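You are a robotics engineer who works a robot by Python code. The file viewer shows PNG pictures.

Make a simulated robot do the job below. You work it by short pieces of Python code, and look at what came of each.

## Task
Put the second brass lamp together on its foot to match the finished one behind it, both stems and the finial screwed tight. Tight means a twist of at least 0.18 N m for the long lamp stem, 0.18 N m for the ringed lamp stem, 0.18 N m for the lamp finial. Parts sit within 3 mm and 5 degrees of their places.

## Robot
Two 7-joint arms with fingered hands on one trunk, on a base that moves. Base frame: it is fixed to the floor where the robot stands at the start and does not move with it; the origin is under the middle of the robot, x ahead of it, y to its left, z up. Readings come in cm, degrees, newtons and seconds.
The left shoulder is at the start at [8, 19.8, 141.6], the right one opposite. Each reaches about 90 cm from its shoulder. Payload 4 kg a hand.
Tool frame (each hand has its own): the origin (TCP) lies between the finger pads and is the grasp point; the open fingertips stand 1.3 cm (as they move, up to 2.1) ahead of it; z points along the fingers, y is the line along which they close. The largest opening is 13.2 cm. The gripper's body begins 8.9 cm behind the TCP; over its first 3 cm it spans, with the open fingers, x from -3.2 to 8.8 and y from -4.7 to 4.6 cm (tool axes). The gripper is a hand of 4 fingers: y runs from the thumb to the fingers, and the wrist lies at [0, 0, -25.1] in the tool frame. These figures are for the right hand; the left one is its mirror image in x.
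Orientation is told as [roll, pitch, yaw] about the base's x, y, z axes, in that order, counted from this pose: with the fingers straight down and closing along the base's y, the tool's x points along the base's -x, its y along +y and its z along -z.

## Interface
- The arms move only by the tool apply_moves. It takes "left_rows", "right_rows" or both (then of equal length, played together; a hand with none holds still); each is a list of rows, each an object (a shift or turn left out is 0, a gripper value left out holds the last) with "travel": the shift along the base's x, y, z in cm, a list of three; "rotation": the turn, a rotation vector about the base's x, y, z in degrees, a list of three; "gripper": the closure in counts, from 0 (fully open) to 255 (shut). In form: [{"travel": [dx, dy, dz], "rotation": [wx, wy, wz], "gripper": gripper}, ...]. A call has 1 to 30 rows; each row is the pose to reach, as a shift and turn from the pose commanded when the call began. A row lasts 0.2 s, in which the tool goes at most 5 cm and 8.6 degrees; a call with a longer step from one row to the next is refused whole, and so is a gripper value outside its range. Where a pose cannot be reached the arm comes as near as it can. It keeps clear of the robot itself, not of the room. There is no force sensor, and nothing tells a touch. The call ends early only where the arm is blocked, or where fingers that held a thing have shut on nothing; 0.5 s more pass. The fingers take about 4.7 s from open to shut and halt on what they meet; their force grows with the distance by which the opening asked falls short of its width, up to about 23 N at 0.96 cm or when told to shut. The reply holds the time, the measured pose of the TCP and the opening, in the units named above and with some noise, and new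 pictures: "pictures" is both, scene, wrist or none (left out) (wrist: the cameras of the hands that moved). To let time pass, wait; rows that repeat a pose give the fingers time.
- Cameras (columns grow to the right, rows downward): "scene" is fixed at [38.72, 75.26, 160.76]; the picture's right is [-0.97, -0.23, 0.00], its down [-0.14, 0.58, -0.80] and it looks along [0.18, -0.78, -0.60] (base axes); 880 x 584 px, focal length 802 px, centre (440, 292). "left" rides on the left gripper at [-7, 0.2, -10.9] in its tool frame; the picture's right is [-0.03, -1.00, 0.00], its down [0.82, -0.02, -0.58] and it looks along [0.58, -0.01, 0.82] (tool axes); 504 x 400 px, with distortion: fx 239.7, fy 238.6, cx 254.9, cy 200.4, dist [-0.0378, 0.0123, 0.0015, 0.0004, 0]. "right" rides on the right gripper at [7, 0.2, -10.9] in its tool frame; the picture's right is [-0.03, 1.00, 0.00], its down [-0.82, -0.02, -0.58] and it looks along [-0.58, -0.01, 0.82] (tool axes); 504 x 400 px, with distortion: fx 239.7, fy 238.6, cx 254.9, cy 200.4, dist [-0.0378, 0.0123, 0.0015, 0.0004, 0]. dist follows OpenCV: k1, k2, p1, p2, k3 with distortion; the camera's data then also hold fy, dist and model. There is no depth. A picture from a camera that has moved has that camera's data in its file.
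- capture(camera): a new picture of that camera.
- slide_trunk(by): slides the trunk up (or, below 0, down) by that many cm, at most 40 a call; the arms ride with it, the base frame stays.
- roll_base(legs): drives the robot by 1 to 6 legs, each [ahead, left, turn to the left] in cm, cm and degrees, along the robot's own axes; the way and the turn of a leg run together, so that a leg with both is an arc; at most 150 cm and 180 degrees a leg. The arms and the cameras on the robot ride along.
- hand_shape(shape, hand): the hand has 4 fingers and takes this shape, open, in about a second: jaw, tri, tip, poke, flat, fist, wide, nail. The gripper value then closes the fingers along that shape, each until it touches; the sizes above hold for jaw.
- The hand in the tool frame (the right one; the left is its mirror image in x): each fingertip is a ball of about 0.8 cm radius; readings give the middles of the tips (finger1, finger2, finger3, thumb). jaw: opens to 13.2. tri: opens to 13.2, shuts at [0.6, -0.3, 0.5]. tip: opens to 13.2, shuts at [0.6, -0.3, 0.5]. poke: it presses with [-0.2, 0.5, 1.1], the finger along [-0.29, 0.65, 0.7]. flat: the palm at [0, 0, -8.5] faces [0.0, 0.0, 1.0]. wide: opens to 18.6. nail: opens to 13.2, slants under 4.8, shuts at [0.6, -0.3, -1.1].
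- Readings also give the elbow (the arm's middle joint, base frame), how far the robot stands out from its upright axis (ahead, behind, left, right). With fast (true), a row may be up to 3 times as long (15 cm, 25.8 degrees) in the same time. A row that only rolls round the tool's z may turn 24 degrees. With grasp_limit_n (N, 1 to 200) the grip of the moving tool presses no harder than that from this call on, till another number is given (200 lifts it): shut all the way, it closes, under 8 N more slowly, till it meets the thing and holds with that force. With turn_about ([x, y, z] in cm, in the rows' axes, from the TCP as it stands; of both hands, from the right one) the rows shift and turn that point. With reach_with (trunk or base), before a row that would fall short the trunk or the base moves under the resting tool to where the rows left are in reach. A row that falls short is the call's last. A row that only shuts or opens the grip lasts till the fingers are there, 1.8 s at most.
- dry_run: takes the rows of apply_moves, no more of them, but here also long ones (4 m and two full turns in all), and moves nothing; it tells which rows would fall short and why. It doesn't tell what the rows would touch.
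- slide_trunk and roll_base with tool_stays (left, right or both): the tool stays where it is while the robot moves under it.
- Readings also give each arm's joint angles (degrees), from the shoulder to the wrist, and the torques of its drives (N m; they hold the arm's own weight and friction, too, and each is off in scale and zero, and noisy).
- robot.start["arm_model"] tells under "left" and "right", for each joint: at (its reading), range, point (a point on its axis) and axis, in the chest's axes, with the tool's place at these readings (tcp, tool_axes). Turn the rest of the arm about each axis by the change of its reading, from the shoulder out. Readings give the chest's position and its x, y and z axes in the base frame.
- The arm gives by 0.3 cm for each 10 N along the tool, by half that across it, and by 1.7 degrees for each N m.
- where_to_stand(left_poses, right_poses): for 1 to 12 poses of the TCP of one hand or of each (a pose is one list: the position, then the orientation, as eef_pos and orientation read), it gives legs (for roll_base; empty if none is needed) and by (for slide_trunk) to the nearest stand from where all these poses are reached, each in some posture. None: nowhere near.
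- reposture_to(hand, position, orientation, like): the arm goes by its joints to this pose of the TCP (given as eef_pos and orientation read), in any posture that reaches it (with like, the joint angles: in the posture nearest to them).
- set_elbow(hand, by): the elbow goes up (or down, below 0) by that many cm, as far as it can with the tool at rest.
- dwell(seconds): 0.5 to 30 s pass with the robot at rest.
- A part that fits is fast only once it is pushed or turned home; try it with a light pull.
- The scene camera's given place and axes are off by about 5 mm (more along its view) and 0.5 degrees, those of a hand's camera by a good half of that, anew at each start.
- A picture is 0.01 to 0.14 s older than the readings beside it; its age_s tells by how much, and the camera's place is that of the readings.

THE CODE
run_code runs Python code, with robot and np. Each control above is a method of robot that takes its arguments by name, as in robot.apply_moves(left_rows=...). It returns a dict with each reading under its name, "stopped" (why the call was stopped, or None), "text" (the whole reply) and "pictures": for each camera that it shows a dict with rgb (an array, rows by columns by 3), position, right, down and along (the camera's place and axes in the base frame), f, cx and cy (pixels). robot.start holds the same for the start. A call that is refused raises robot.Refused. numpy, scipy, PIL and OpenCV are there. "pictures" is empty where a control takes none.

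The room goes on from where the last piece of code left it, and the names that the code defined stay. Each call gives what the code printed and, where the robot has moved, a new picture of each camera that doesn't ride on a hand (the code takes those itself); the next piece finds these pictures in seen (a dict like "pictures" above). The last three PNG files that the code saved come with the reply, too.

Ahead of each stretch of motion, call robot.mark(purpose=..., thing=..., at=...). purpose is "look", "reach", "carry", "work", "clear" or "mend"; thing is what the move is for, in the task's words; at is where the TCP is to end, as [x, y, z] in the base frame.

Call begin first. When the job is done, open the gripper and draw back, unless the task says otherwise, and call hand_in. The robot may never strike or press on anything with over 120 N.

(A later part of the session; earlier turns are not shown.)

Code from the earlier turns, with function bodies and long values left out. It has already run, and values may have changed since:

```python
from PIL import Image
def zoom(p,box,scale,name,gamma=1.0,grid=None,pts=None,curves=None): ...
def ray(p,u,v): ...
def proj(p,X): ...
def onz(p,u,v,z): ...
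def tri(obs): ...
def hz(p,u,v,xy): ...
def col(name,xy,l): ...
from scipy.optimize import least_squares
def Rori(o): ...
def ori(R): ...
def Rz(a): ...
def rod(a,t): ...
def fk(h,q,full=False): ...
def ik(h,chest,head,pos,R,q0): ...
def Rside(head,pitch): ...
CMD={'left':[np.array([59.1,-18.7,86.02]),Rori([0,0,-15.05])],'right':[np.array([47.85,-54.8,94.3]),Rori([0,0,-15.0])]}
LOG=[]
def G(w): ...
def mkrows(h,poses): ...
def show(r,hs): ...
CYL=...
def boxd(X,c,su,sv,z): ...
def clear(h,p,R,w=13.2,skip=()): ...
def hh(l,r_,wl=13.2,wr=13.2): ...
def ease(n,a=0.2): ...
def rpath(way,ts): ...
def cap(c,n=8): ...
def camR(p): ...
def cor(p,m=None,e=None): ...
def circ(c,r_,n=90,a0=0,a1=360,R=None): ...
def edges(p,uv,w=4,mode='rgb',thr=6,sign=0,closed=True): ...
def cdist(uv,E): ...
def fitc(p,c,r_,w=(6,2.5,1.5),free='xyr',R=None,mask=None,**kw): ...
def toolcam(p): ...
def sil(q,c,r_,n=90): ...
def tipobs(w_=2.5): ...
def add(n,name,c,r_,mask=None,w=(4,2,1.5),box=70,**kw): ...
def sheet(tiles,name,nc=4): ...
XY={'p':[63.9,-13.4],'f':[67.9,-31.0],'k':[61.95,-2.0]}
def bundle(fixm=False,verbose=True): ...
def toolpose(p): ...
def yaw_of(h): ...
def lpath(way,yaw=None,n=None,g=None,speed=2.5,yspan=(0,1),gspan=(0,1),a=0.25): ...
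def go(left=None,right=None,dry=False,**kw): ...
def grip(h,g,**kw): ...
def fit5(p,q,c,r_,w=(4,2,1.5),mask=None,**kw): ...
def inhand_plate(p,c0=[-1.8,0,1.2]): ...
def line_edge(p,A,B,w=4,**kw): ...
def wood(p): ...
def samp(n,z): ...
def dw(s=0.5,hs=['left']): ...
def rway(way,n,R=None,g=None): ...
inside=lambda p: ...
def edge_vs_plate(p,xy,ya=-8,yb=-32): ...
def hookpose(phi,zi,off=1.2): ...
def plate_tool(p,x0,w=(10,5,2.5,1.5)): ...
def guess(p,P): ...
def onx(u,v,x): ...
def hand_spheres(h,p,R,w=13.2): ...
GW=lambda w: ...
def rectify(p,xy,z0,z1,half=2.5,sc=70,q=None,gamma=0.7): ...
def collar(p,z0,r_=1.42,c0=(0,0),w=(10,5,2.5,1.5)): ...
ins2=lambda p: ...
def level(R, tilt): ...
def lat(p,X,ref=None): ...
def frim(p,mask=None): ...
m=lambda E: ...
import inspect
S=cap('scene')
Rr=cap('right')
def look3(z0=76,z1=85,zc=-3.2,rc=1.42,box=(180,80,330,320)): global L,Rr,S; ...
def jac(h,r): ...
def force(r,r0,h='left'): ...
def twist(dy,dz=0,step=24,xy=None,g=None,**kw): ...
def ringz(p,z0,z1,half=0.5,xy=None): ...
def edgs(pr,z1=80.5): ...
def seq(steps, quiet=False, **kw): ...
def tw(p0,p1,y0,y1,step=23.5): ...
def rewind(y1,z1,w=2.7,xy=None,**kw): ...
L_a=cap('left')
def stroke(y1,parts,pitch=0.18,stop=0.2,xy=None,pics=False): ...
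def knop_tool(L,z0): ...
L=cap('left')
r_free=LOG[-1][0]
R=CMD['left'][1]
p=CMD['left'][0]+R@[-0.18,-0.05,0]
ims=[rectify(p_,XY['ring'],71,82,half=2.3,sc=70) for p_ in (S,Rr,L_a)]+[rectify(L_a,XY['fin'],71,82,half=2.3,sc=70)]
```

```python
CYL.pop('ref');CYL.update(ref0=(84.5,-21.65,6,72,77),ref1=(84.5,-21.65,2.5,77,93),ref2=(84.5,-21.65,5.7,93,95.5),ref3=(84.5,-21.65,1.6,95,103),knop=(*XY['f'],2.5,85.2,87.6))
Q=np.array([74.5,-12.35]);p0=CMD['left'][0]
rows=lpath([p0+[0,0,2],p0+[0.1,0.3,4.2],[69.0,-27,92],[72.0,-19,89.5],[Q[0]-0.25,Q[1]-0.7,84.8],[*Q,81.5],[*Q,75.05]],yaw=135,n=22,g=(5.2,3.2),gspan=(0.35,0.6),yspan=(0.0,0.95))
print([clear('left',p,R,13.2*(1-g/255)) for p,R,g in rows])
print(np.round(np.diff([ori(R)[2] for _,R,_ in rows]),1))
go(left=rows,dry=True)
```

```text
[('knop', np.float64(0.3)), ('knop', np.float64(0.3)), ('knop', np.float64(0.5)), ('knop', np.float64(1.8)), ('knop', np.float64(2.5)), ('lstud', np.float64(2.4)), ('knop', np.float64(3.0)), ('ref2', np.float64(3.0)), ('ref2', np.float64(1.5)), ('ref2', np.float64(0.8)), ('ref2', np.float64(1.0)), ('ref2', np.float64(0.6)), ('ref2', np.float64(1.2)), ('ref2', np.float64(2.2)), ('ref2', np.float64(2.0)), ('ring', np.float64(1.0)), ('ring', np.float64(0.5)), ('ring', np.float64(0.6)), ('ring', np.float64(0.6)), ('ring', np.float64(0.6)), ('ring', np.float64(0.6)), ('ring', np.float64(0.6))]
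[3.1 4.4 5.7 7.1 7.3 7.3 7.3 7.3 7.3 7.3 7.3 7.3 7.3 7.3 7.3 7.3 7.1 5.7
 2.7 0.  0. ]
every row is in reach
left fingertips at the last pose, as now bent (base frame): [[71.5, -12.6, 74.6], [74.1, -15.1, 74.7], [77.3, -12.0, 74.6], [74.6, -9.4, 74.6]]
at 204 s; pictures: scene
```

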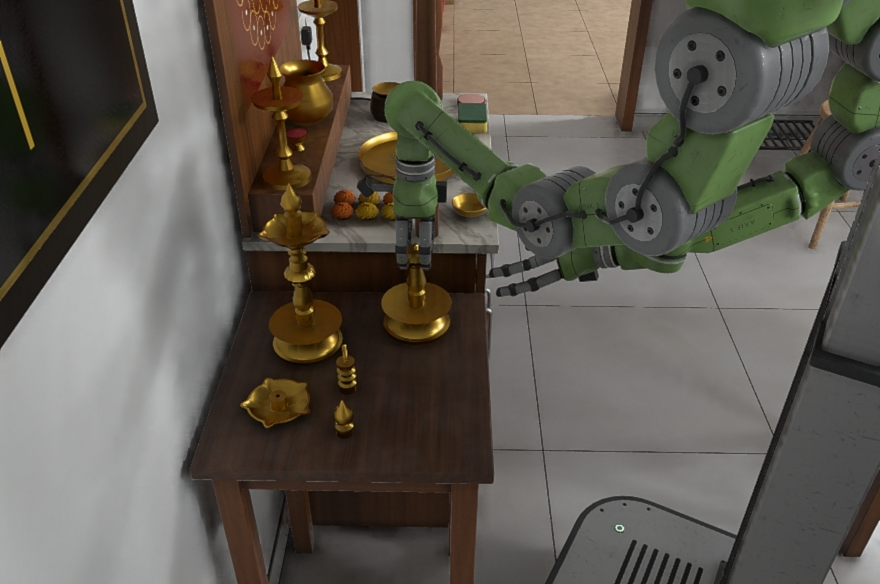

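```python
rows=lpath([p0+[0,0,2],p0+[0.0,0.3,4.2],[67.9,-27,92],[68.8,-18.5,89.5],[Q[0]-2.3,Q[1]-0.6,85.3],[Q[0]-0.2,Q[1],83.2],[*Q,80.5],[*Q,75.05]],yaw=135,n=22,g=(5.5,3.2),gspan=(0.35,0.7),yspan=(0.0,0.95))
cl=[clear('left',p,R,13.2*(1-g/255)) for p,R,g in rows];print(cl)
assert all(d>2 for k,d in cl if k.startswith('ref')) and min(d for k,d in cl)>0.35
robot.mark(purpose='clear',thing='lamp knop',at=[67.9,-30.6,90.6])
grip('left',G(5.5),quiet=True)
robot.mark(purpose='reach',thing='ringed lamp stem',at=[float(Q[0]),float(Q[1]),75.1])
go(left=rows)
L=cap('left');c,E=collar(L,-2.4,1.4);q=cor(toolcam(L))
zoom(L,(170,90,340,290),5,'l.png',0.8,curves=[E]+[proj(q,circ(c+[0,0,d],1.42,40)) for d in (1.65,2.9,4.2)])
S=cap('scene');Rr=cap('right')
Image.fromarray(np.hstack([rectify(p_,XY['f'],82,90,half=3) for p_ in (S,Rr)]+[rectify(p_,[84.5,-21.65],82,90,half=3) for p_ in (Rr,)])).save('s.png')
```

```text
[('knop', np.float64(0.4)), ('knop', np.float64(0.4)), ('knop', np.float64(0.7)), ('knop', np.float64(2.0)), ('lstud', np.float64(2.5)), ('lstud', np.float64(2.1)), ('lstud', np.float64(2.5)), ('knop', np.float64(2.9)), ('ref2', np.float64(3.8)), ('ref2', np.float64(3.6)), ('ref2', np.float64(4.1)), ('ref2', np.float64(3.6)), ('ref2', np.float64(3.8)), ('ring', np.float64(3.4)), ('ring', np.float64(2.2)), ('ring', np.float64(1.2)), ('ring', np.float64(0.6)), ('ring', np.float64(0.6)), ('ring', np.float64(0.6)), ('ring', np.float64(0.6)), ('ring', np.float64(0.6)), ('ring', np.float64(0.6))]
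left t 210.3 pos [74.36, -12.26, 74.92] cmd [ 74.5  -12.35  75.05] ori [0.3, 0.2, 134.8] cmd [  0.   0. 135.] w 3.19 chest 134.23
   q [0.1, 20.1, 7.4, 59.8, 146.9, 105.6, 26.3] tau [-0.29, 12.97, 10.92, 6.23, -0.04, -0.07, -0.06]
   tips [[-1.79, 2.35, 0.47], [1.86, 2.42, 0.53], [1.78, -2.4, 0.51], [-1.93, -2.4, 0.46]]
collar [-0.74 -0.03 -3.57] 53 0.44
at 210 s; pictures: scene, l.png, s.png
```

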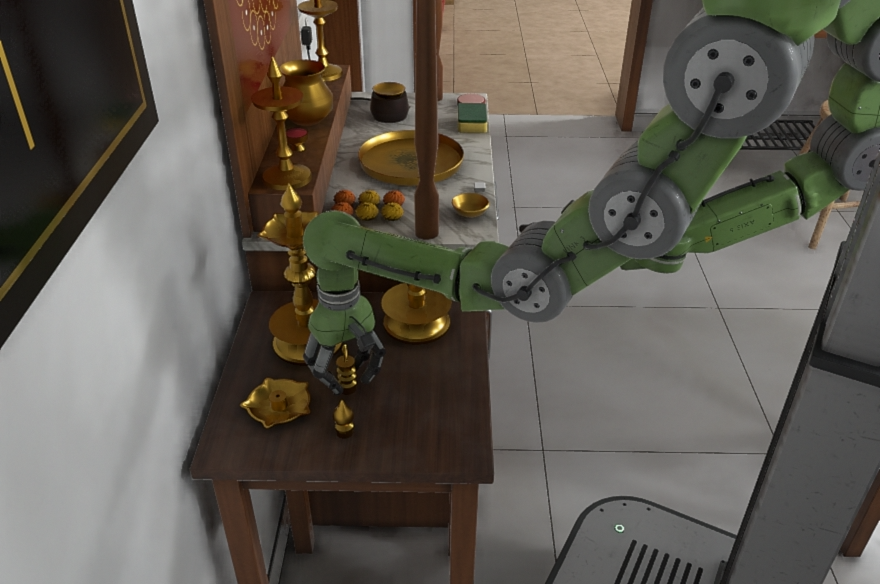

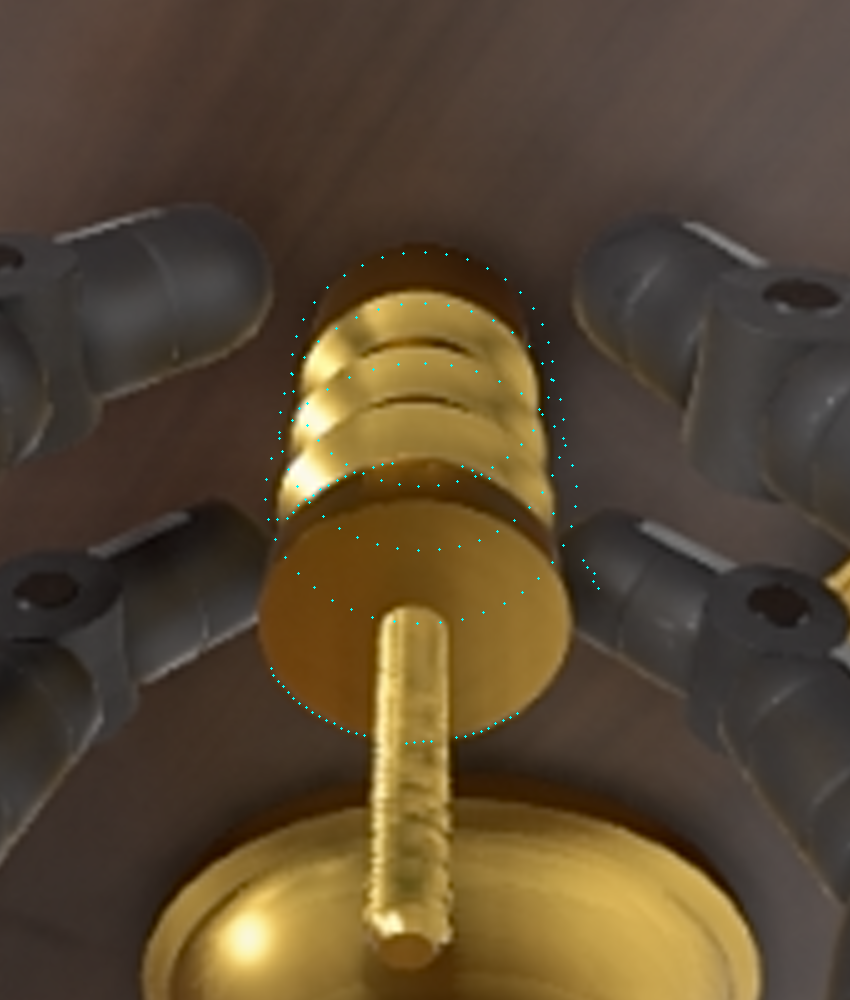

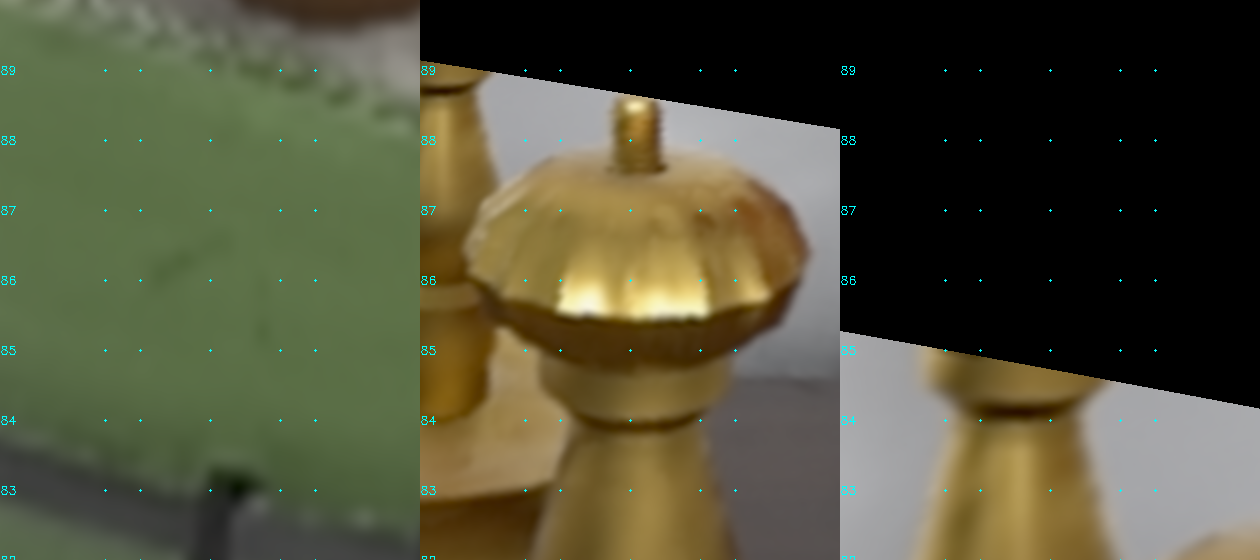

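```python
c,E=collar(L,-2.6,1.4,c0=(-0.1,0.05),w=(4,2.5,1.5));q=cor(toolcam(L))
zoom(L,(170,90,340,290),5,'l.png',0.8,curves=[E]+[proj(q,circ(c+[0,0,d],1.42,40)) for d in (1.65,2.9,4.2)]+[proj(q,circ(c+[0,0,5.5],1.35,40))],pts=proj(q,c+[0,0,-3.5]))
```

```text
collar [ 0.12  0.02 -2.09] 59 0.35
at 210 s; pictures: l.png
```

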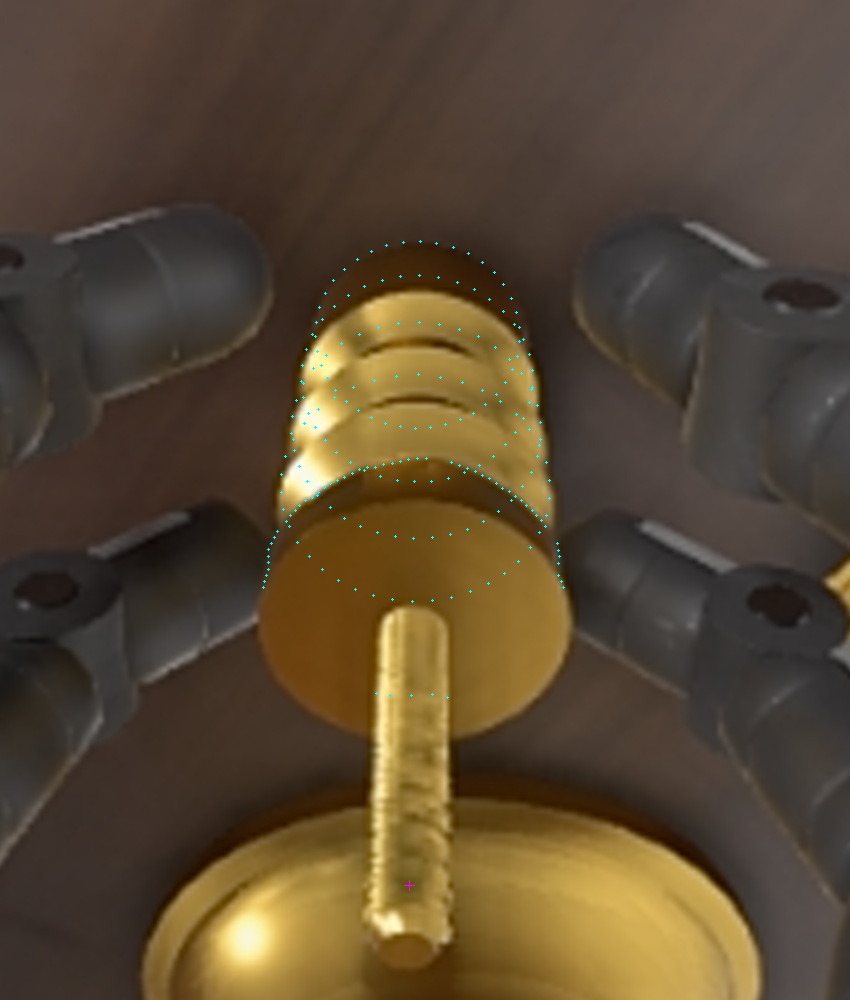

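```python
E0=np.array([[258,620],[572,620],[415,500],[415,742]])/5+[170,90]
o=least_squares(lambda x:cdist(proj(q,circ(np.r_[x[:2],-2.62],x[2],360)),E0),[0.0,0,1.4]);print(o.x,o.fun)
c,r_,E,sd=fitc(toolcam(L),np.r_[o.x[:2],-2.62],o.x[2],w=(2,1.5),mode='rgb',thr=5,free='xyr');print(c,r_,len(E),sd)
c,E=collar(L,-2.62,1.42,c0=c[:2],w=(2,1.5))
zoom(L,(170,90,340,290),5,'l.png',0.8,curves=[E]+[proj(q,circ(c+[0,0,d],1.42,40)) for d in (1.65,2.9,4.2)]+[proj(q,circ(c+[0,0,5.55],1.35,40))],pts=proj(q,c+[0,0,-3.5]))
```

```text
[ 0.2  -0.    1.43] [ 0.1   0.1  -0.11 -0.13]
[ 0.2   0.01 -2.62] 1.4202709290271092 114 0.1985106584890237
collar [ 0.2   0.01 -2.62] 114 0.2
at 210 s; pictures: l.png
```

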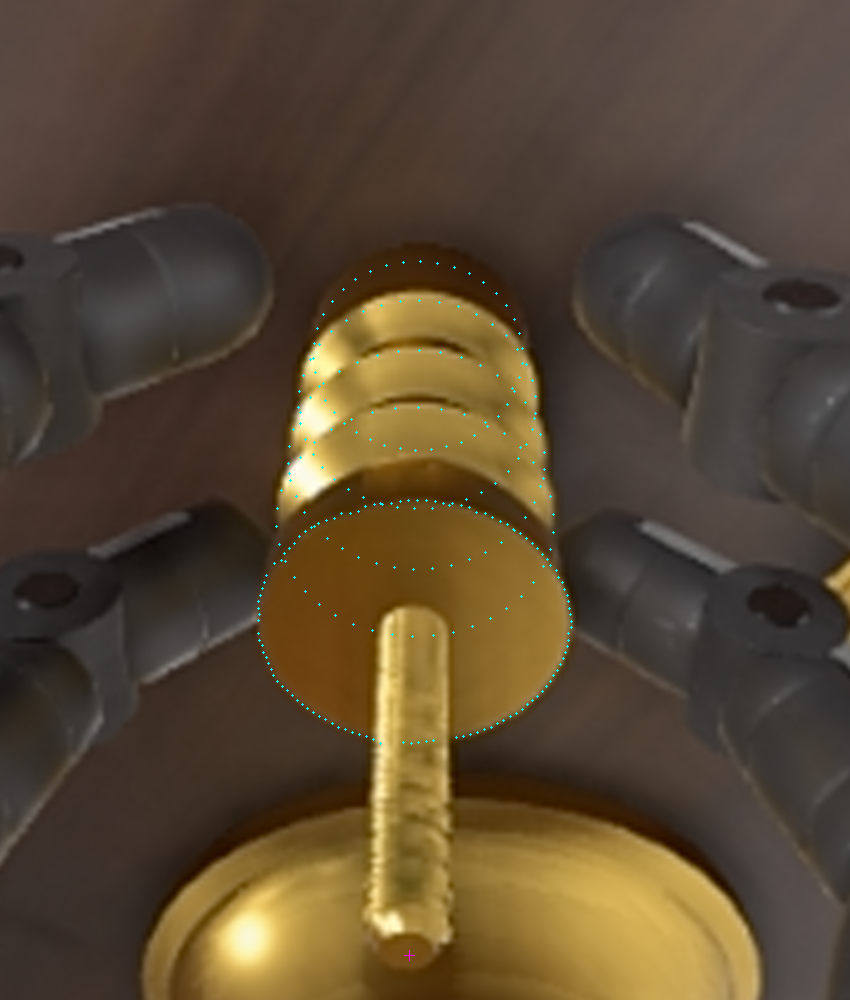

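```python
R=CMD['left'][1];p=CMD['left'][0]+R@[0.19,0.0,0]
L_pre=L
go(left=[(p,R,G(2.7)),(p,R,255)],grasp_limit_n=15)
def ring_tool(L,z0=-2.62,c0=(0,0),w=(3,2,1.5),name='l.png'):
    q=cor(toolcam(L));c,E=collar(L,z0,1.42,c0=c0,w=w)
    zoom(L,(170,90,340,310),4.5,name,0.8,curves=[E]+[proj(q,circ(c+[0,0,5.55],1.35,40))],pts=proj(q,c+[0,0,-3.46]));return c
L=cap('left');c=ring_tool(L)
```

```text
left t 212.4 pos [74.68, -12.37, 75.05] cmd [ 74.63 -12.48  75.05] ori [0.2, 0.1, 134.7] cmd [  0.   0. 135.] w 0.03 chest 134.3
   q [0.0, 20.7, 7.2, 59.2, 147.1, 105.3, 26.5] tau [-0.09, 14.31, 11.81, 6.6, -0.02, -0.12, -0.07]
   tips [[-1.72, 0.54, 0.38], [1.78, 0.56, 0.4], [1.74, -0.53, 0.39], [-1.92, -0.52, 0.41]]
collar [-0.14  0.05 -2.86] 38 0.41
at 212 s; pictures: scene, l.png
```

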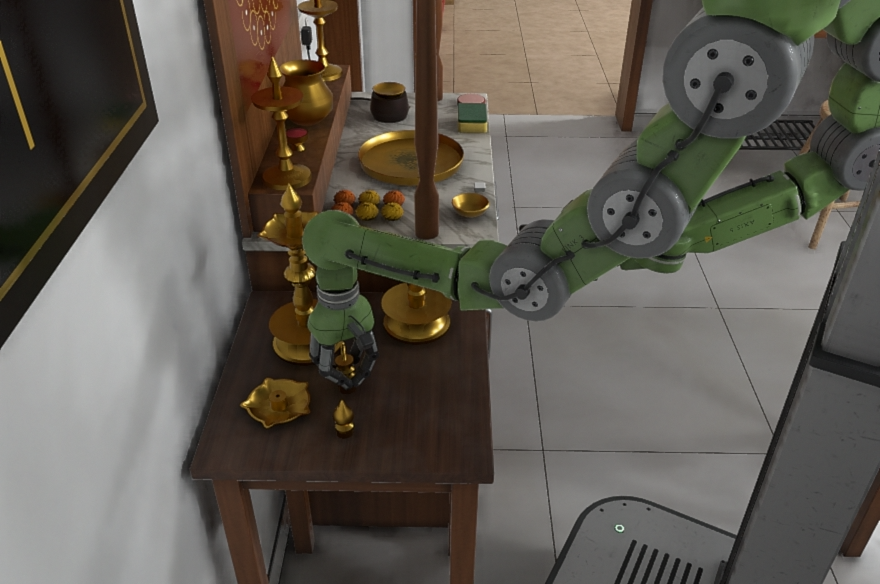

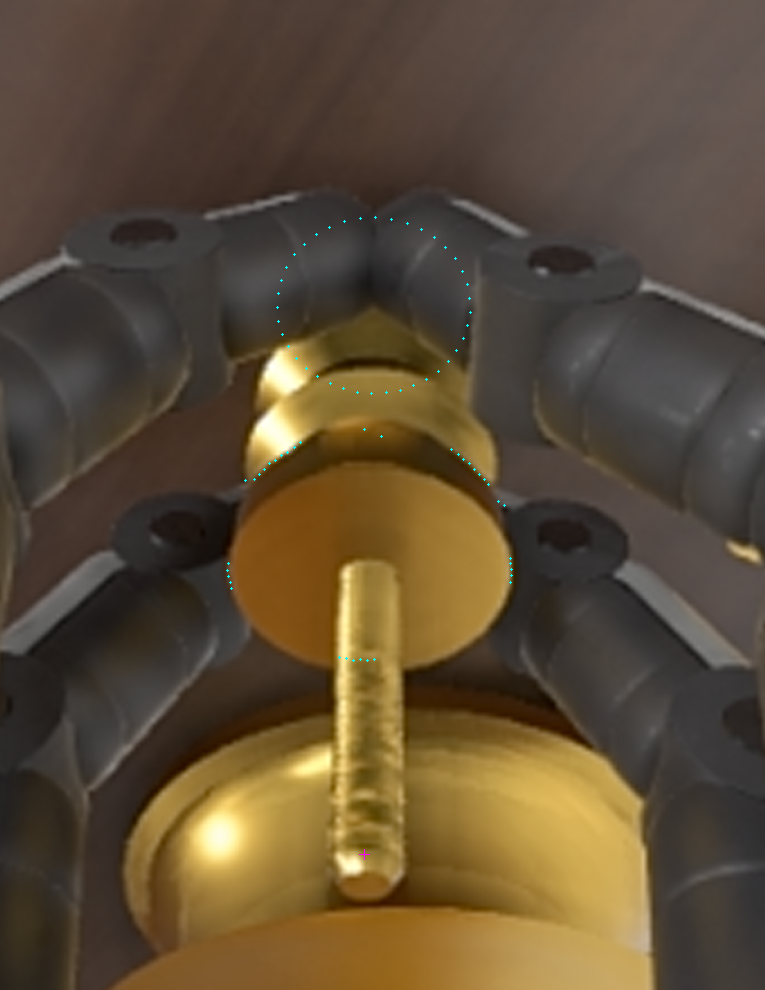

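```python
def ring_seed(L,E0,tip,hs=3.46,r0=1.42):
    q=cor(toolcam(L))
    o=least_squares(lambda x:cdist(proj(q,circ(x,r0,360)),E0),[0.1,0,-2.6])
    c,E=collar(L,o.x[2],r0,c0=o.x[:2],w=(2,1.5))
    t=onz(q,tip,c[2]-hs) if tip is not None else None
    print('tip',t);return c,t
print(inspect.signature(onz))
ring_seed(L_pre,np.array([[258,620],[572,620],[415,500],[415,742]])/5+[170,90],np.array([408,948])/5+[170,90])
c,t=ring_seed(L,np.array([[228,568],[511,568],[370,462],[372,671]])/4.5+[170,90],np.array([368,883])/4.5+[170,90])
S2_=cap('scene');R2_=cap('right')
Image.fromarray(np.hstack([rectify(p_,XY['ring'],71,82,half=2.3) for p_ in (S,S2_,Rr,R2_)])).save('s.png')
```

```text
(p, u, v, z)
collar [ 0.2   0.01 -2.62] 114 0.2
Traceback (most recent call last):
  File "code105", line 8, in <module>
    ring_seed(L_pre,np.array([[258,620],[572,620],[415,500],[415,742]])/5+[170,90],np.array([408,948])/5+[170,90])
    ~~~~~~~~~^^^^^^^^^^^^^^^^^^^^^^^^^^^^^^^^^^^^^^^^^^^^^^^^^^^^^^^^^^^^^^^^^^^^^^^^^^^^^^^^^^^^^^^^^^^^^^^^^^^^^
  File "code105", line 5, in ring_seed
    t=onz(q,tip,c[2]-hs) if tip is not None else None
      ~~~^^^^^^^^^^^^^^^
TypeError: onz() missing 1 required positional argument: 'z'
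at 212 s; pictures: none, as the robot has not moved
```

```python
def ring_seed(L,E0,tip,hs=3.46,r0=1.42):
    q=cor(toolcam(L))
    o=least_squares(lambda x:cdist(proj(q,circ(x,r0,360)),E0),[0.1,0,-2.6])
    c,E=collar(L,o.x[2],r0,c0=o.x[:2],w=(2,1.5))
    t=onz(q,*tip,c[2]-hs) if tip is not None else None
    print('tip',t);return c,t
ring_seed(L_pre,np.array([[258,620],[572,620],[415,500],[415,742]])/5+[170,90],np.array([408,948])/5+[170,90])
c,t=ring_seed(L,np.array([[228,568],[511,568],[370,462],[372,671]])/4.5+[170,90],np.array([368,883])/4.5+[170,90])
S2_=cap('scene');R2_=cap('right')
Image.fromarray(np.hstack([rectify(p_,XY['ring'],71,82,half=2.3) for p_ in (S,S2_,Rr,R2_)])).save('s.png')
```

```text
collar [ 0.2   0.01 -2.62] 114 0.2
tip [ 0.17  0.02 -6.08]
collar [ 0.42  0.03 -2.51] 105 0.44
tip [ 0.7   0.01 -5.97]
at 212 s; pictures: s.png
```

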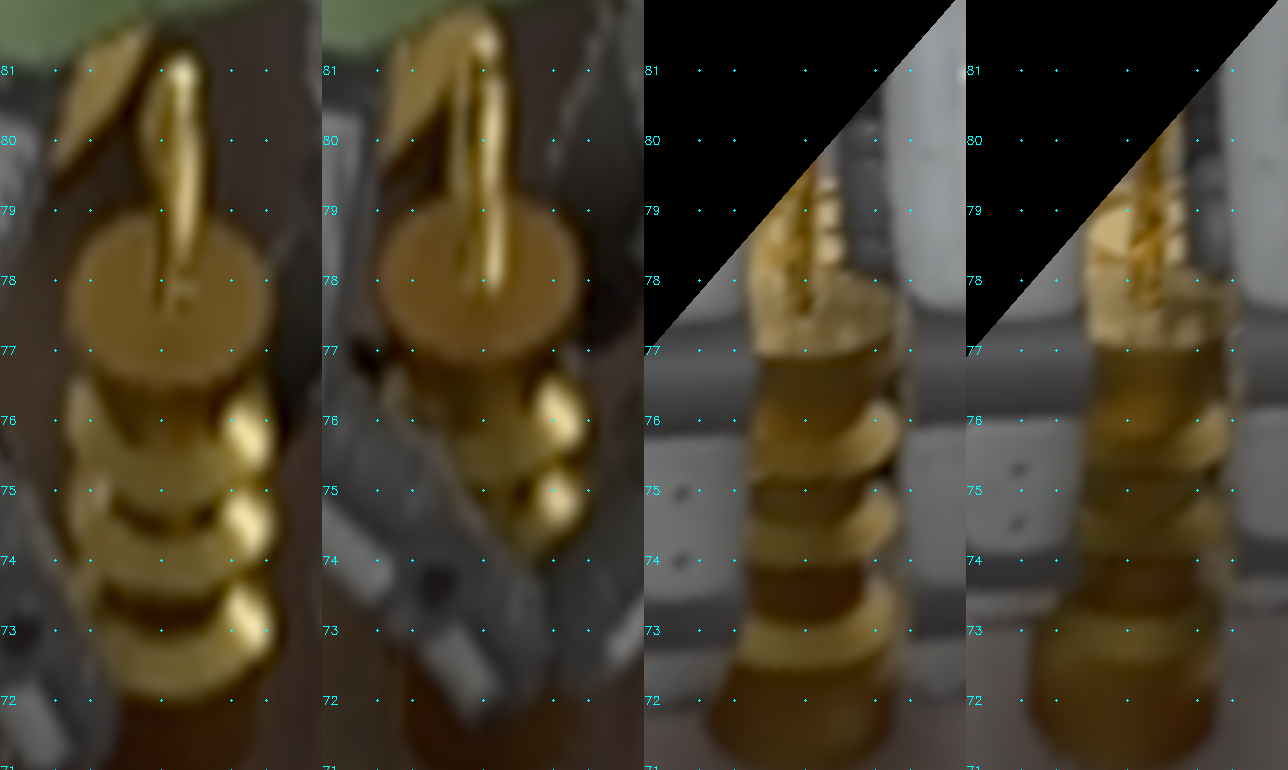

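```python
robot.mark(purpose='mend',thing='ringed lamp stem',at=[74.47,-12.32,75.05])
R=CMD['left'][1];p0=CMD['left'][0].copy();p=p0+R@[-0.2,0.0,0]
go(left=[((p0+p)/2,R,G(1.5)),(p,R,G(1.5)),(p,R,G(1.6))])
L=cap('left');c=ring_tool(L,c0=(0.2,0),w=(2.5,2,1.5))
```

```text
left t 213.6 pos [74.59, -12.36, 75.04] cmd [ 74.49 -12.34  75.05] ori [0.2, 0.1, 134.7] cmd [  0.   0. 135.] w 1.62 chest 134.31
   q [0.1, 20.5, 7.3, 59.4, 147.1, 105.3, 26.4] tau [-0.11, 13.26, 10.8, 5.9, -0.05, -0.03, -0.09]
   tips [[-1.81, 1.63, 0.54], [1.85, 1.7, 0.5], [1.87, -1.57, 0.41], [-1.93, -1.58, 0.54]]
collar [ 0.19  0.21 -2.62] 113 0.22
at 214 s; pictures: scene, l.png
```

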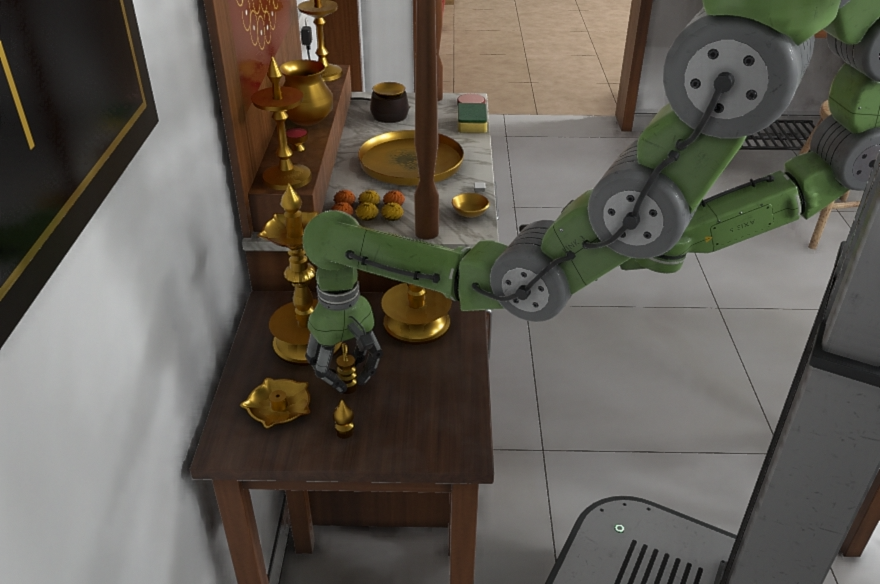

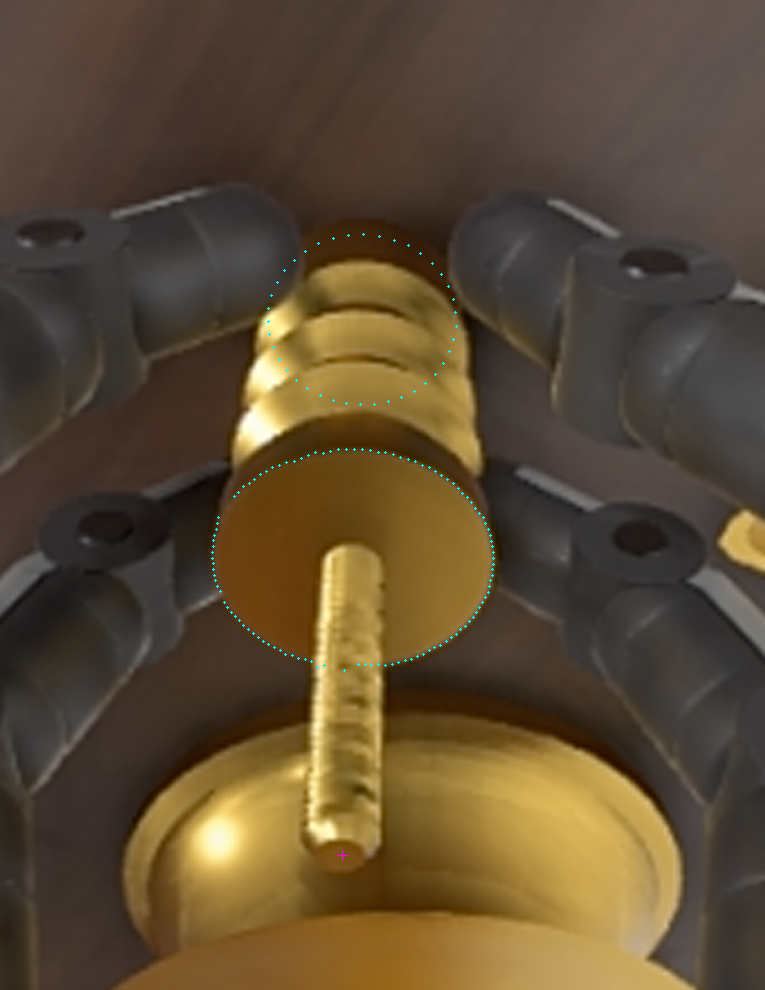

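```python
robot.mark(purpose='reach',thing='ringed lamp stem',at=[74.4,-12.5,75.05])
p=CMD['left'][0]+R@[0.02,0.17,0]
go(left=[(p,R,None),(p,R,255)],grasp_limit_n=15)
L=cap('left');c=ring_tool(L,c0=(0.2,0),w=(2.5,2,1.5))
S2_=cap('scene');R2_=cap('right')
Image.fromarray(np.hstack([rectify(p_,XY['ring'],71,82,half=2.3) for p_ in (S,S2_,Rr,R2_)])).save('s.png')
```

```text
left t 215.1 pos [74.43, -12.39, 74.91] cmd [ 74.39 -12.48  75.05] ori [0.2, 0.0, 134.7] cmd [  0.   0. 135.] w 0.01 chest 134.3
   q [0.0, 20.2, 7.3, 59.6, 147.0, 105.4, 26.5] tau [0.13, 13.9, 11.23, 6.6, -0.01, -0.05, -0.07]
   tips [[-1.82, 0.44, 0.44], [1.81, 0.65, 0.49], [1.78, -0.52, 0.55], [-1.92, -0.57, 0.55]]
collar [ 0.11  0.02 -2.72] 112 0.16
at 215 s; pictures: scene, l.png, s.png
```

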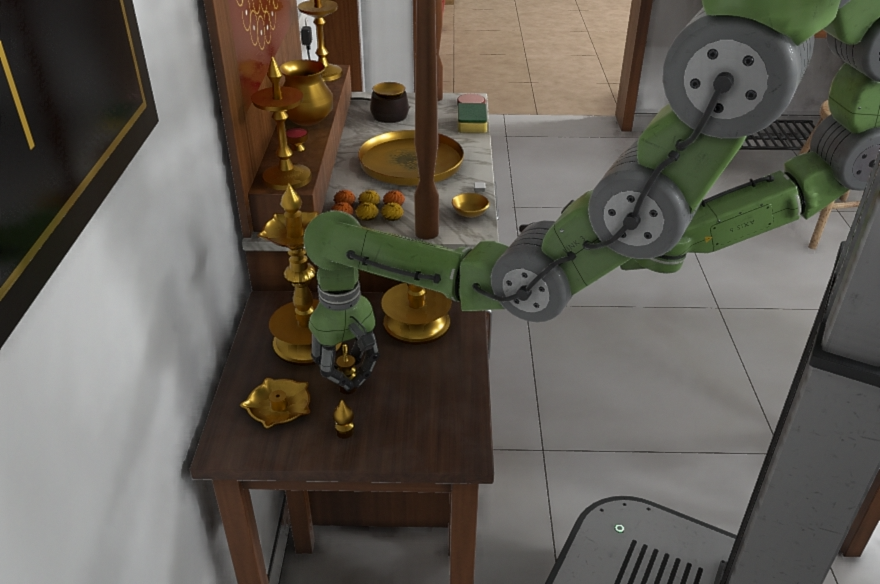

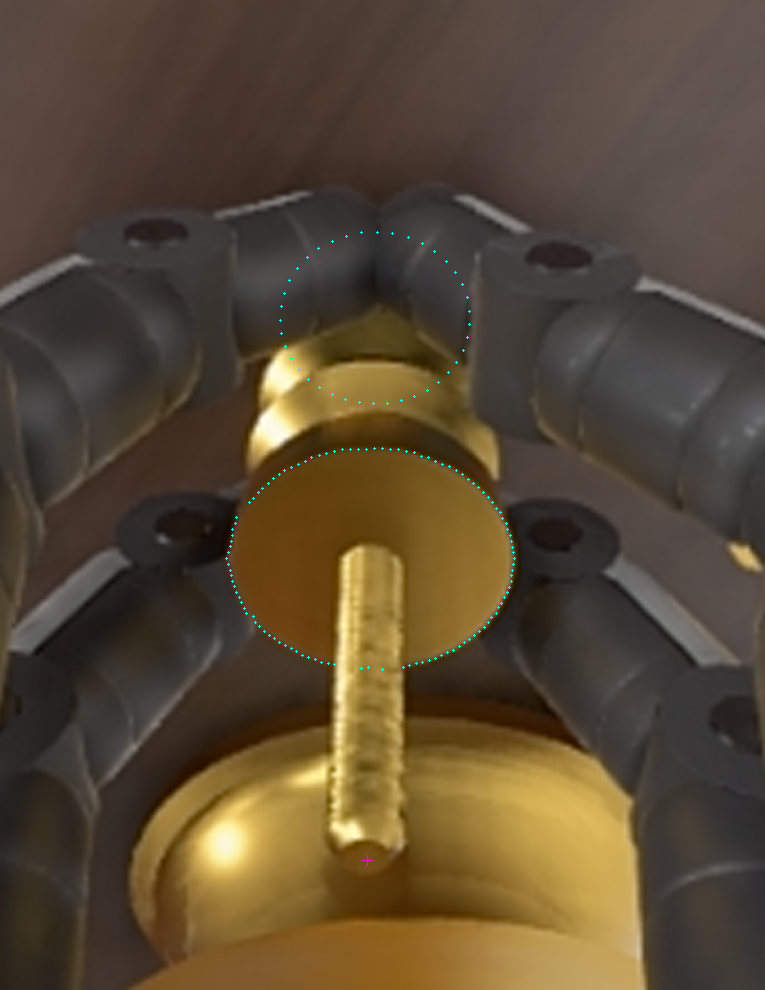

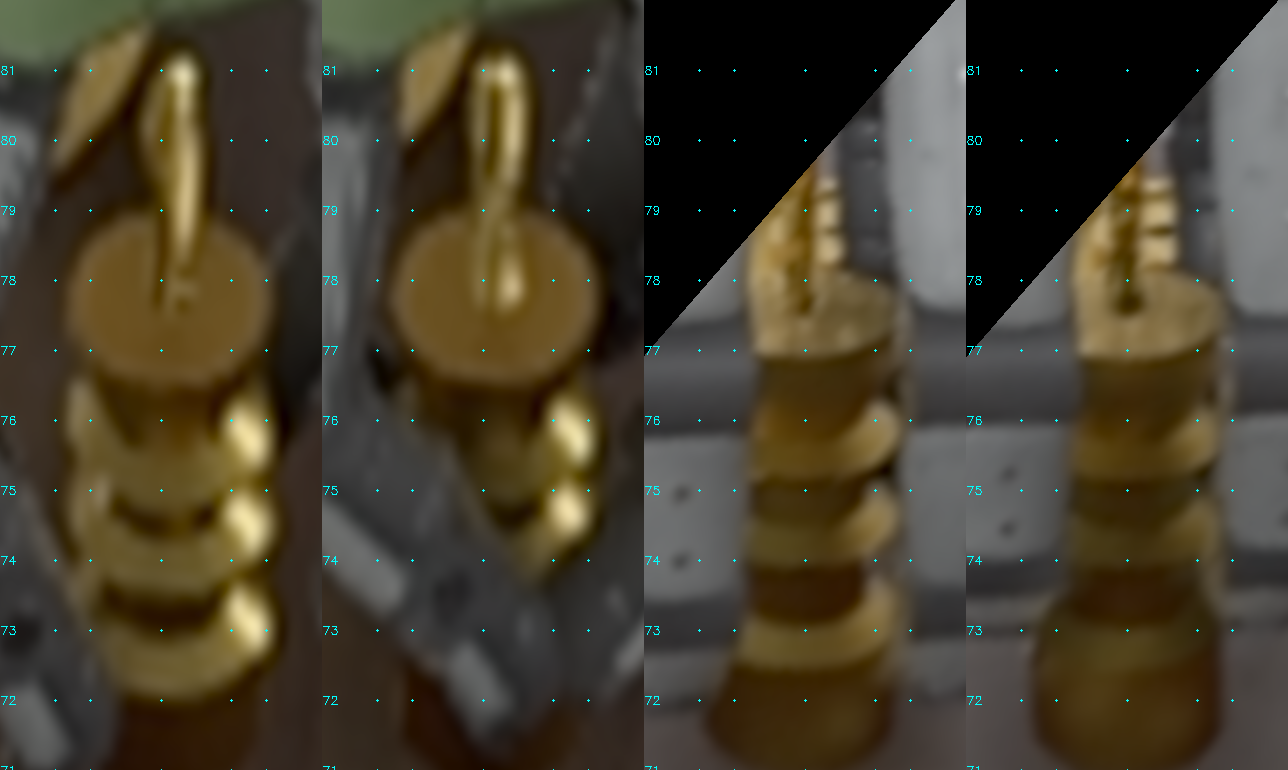

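```python
robot.mark(purpose='carry',thing='ringed lamp stem',at=[67.8,-30.8,91.0])
p=CMD['left'][0].copy()
go(left=[(p+[0,0,z],R,None) for z in (0.35,0.8)])
L=cap('left');c=ring_tool(L,z0=-2.7,c0=(0.11,0),w=(2.5,2,1.5))
S3_=cap('scene');R3_=cap('right')
Image.fromarray(np.hstack([rectify(p_,XY['ring'],71,82,half=2.3) for p_ in (S2_,S3_,R2_,R3_)])).save('s.png')
```

```text
left t 216.0 pos [74.38, -12.41, 75.91] cmd [ 74.39 -12.48  75.85] ori [0.2, 0.1, 134.7] cmd [  0.   0. 135.] w 0.01 chest 134.31
   q [-0.1, 19.3, 8.6, 61.1, 145.8, 107.8, 25.4] tau [-0.54, 14.12, 11.76, 6.45, -0.08, 0.03, -0.14]
   tips [[-1.82, 0.44, 0.44], [1.81, 0.65, 0.49], [1.78, -0.52, 0.55], [-1.92, -0.57, 0.55]]
collar [ 0.09 -0.01 -2.73] 104 0.14
at 216 s; pictures: scene, l.png, s.png
```

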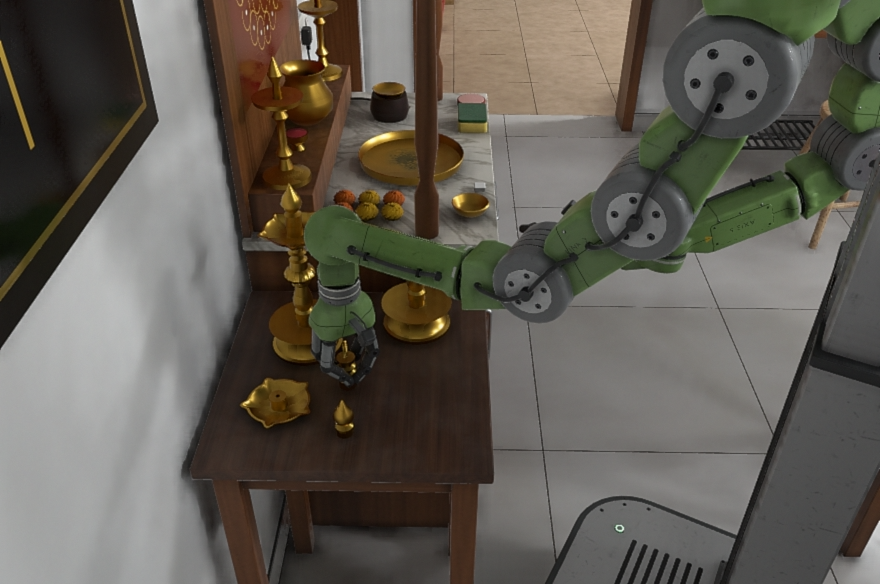

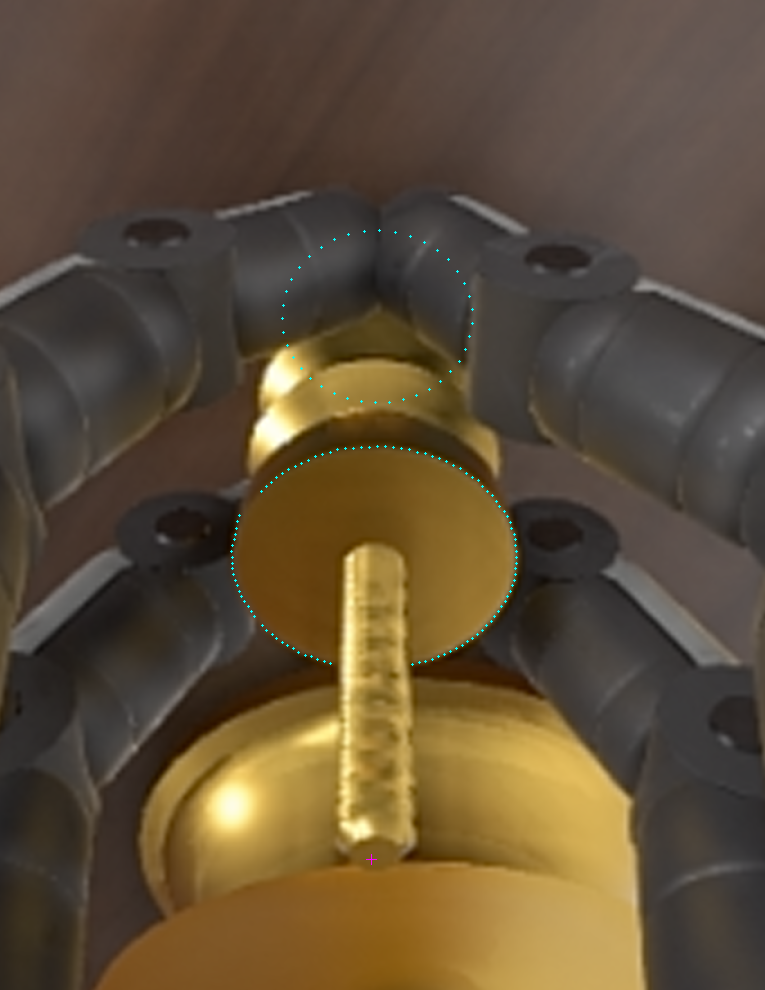

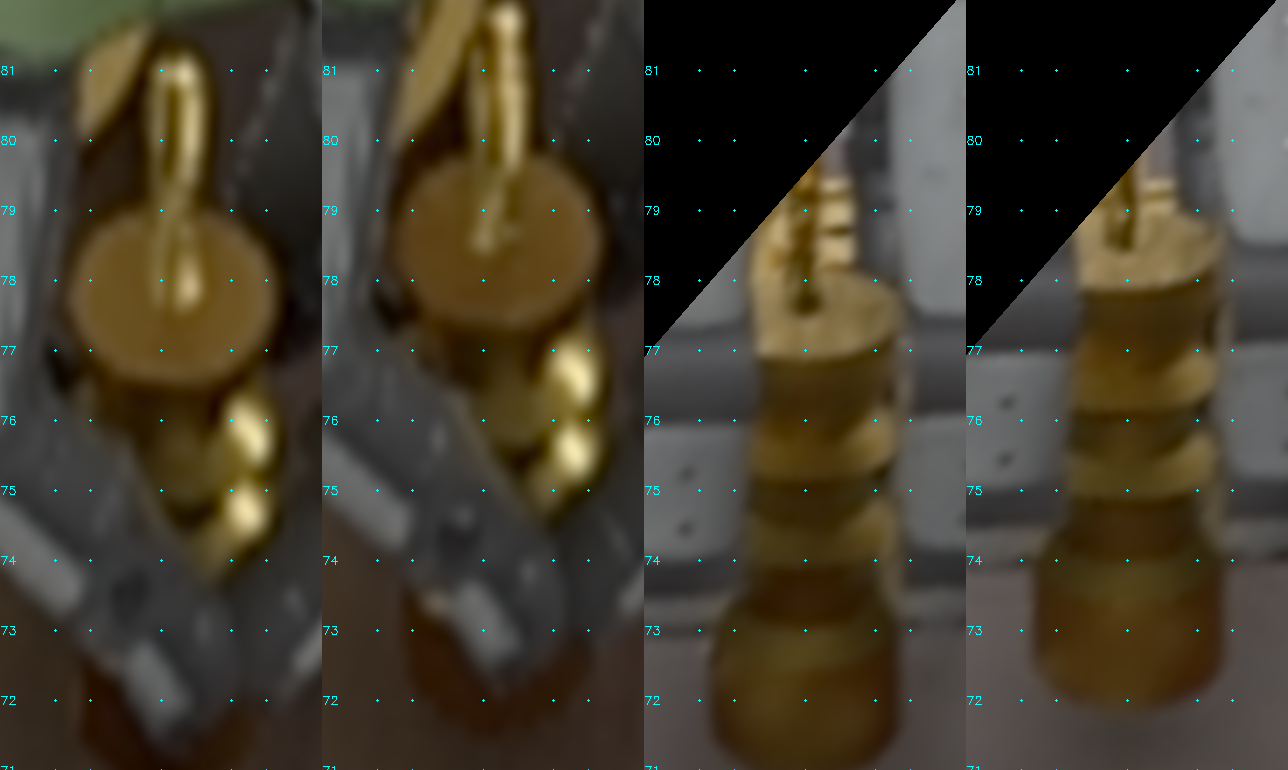

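```python
CYL.pop('ring');p0=CMD['left'][0];F=np.array([67.83,-30.97])
rows=lpath([p0+[-0.3,0,2.5],[72.0,-13.5,84.5],[69.2,-19,91.3],[68.1,-25,93.3],[F[0],F[1]+1.5,93.4],[*F,92.9],[*F,91.95]],yaw=260,n=21)
cl=[clear('left',p,R,0.1) for p,R,g in rows];print(cl)
go(left=rows,dry=True)
assert all(d>2 for k,d in cl if k.startswith('ref') or k=='pillar')
go(left=rows)
look3(z0=85,z1=94.5,zc=None,box=(170,60,340,260));c=ring_tool(L,z0=-2.7,c0=(0.11,0),w=(2.5,2,1.5))
```

```text
[('bowl', np.float64(2.9)), ('bowl', np.float64(3.5)), ('ref2', np.float64(3.1)), ('ref2', np.float64(2.5)), ('ref2', np.float64(2.5)), ('ref2', np.float64(2.8)), ('ref2', np.float64(3.3)), ('ref2', np.float64(4.0)), ('ref2', np.float64(5.0)), ('ref2', np.float64(5.0)), ('ref2', np.float64(5.0)), ('ref2', np.float64(5.1)), ('ref2', np.float64(5.3)), ('knop', np.float64(5.2)), ('knop', np.float64(4.6)), ('lstud', np.float64(3.9)), ('lstud', np.float64(3.4)), ('lstud', np.float64(3.5)), ('pillar', np.float64(2.5)), ('pillar', np.float64(2.2)), ('pillar', np.float64(2.1))]
every row is in reach
left fingertips at the last pose, as now bent (base frame): [[67.9, -32.7, 91.5], [68.7, -29.2, 91.5], [67.6, -29.0, 91.5], [66.8, -32.6, 91.5]]
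left t 220.6 pos [67.68, -31.04, 92.16] cmd [ 67.83 -30.97  91.95] ori [0.3, -0.1, -100.1] cmd [   0.    0. -100.] w 0.01 chest 134.23
   q [-23.5, 20.9, 22.1, 70.0, 119.7, 148.1, 148.1] tau [0.32, 15.0, 13.01, 6.96, 0.01, -0.04, -0.16]
   tips [[-1.82, 0.44, 0.44], [1.78, 0.6, 0.58], [1.78, -0.52, 0.55], [-1.92, -0.46, 0.54]]
collar [ 0.06 -0.04 -2.75] 112 0.25
at 221 s; pictures: scene, s.png, l.png
```

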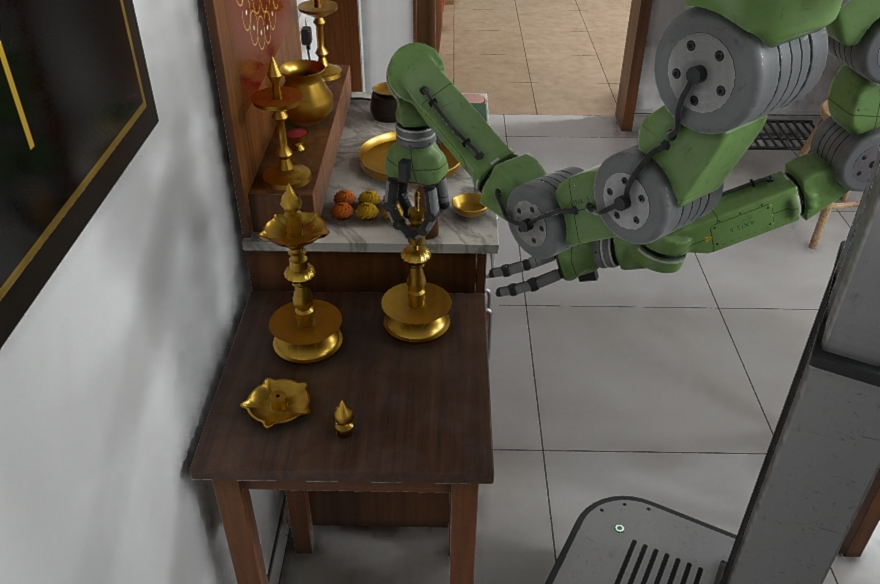

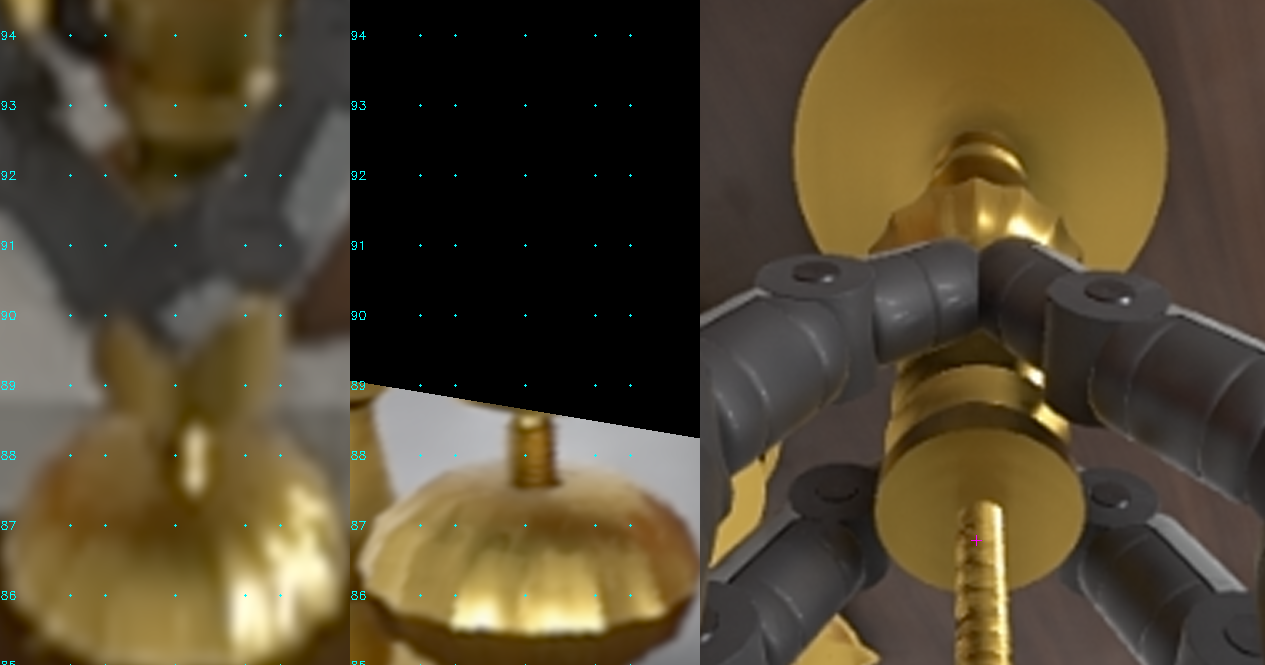

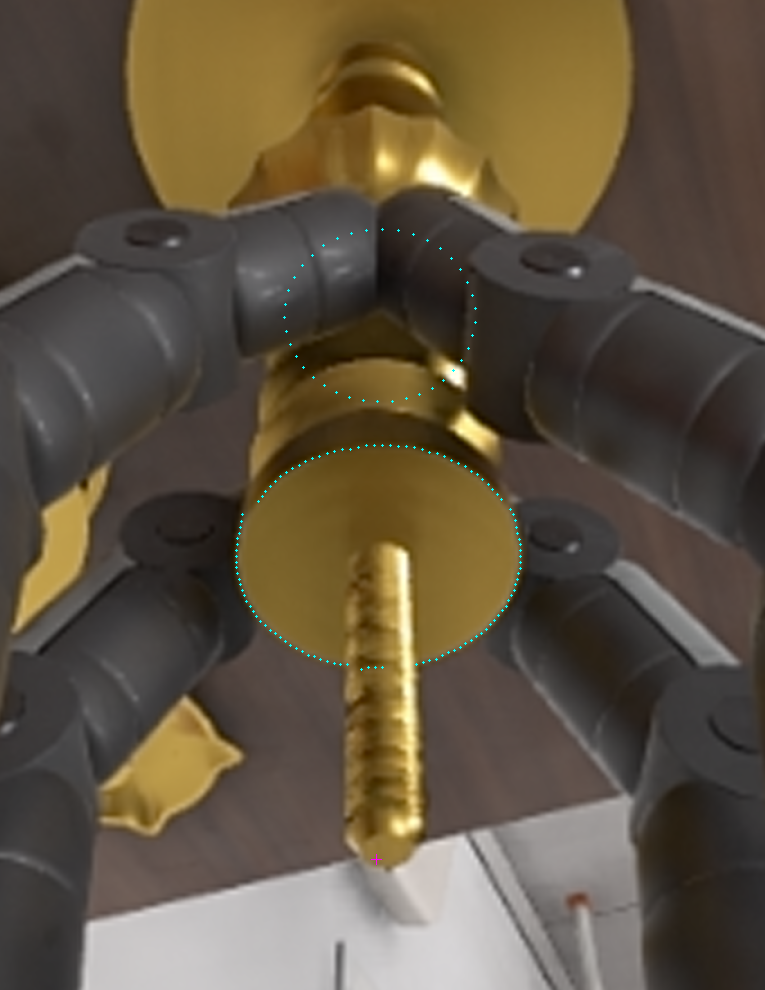

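```python
q=cor(toolcam(L))
c2,r_,E2,sd=fitc(toolcam(L),[0.1,0.0,15.1],5.97,w=(4,2,1.5),mode='rgb',thr=6,free='xy',mask=lambda E:E[:,1]<130);print(c2,len(E2),sd)
c3,r_,E2,sd=fitc(toolcam(L),c2,5.97,w=(2,1.5),mode='rgb',thr=6,free='xyz',mask=lambda E:E[:,1]<130);print(c3,len(E2),sd)
print('tip',onz(q,170+387/4.5,90+853/4.5,-2.75-3.46))
print(CMD['left'][1])
```

```text
[ 0.32  0.02 15.1 ] 72 0.13136591164520484
[ 0.32  0.02 15.11] 72 0.13015398170178907
tip [-0.01 -0.12 -6.21]
[[ 0.17  0.98  0.  ]
 [ 0.98 -0.17  0.  ]
 [ 0.    0.   -1.  ]]
at 221 s; pictures: none, as the robot has not moved
```

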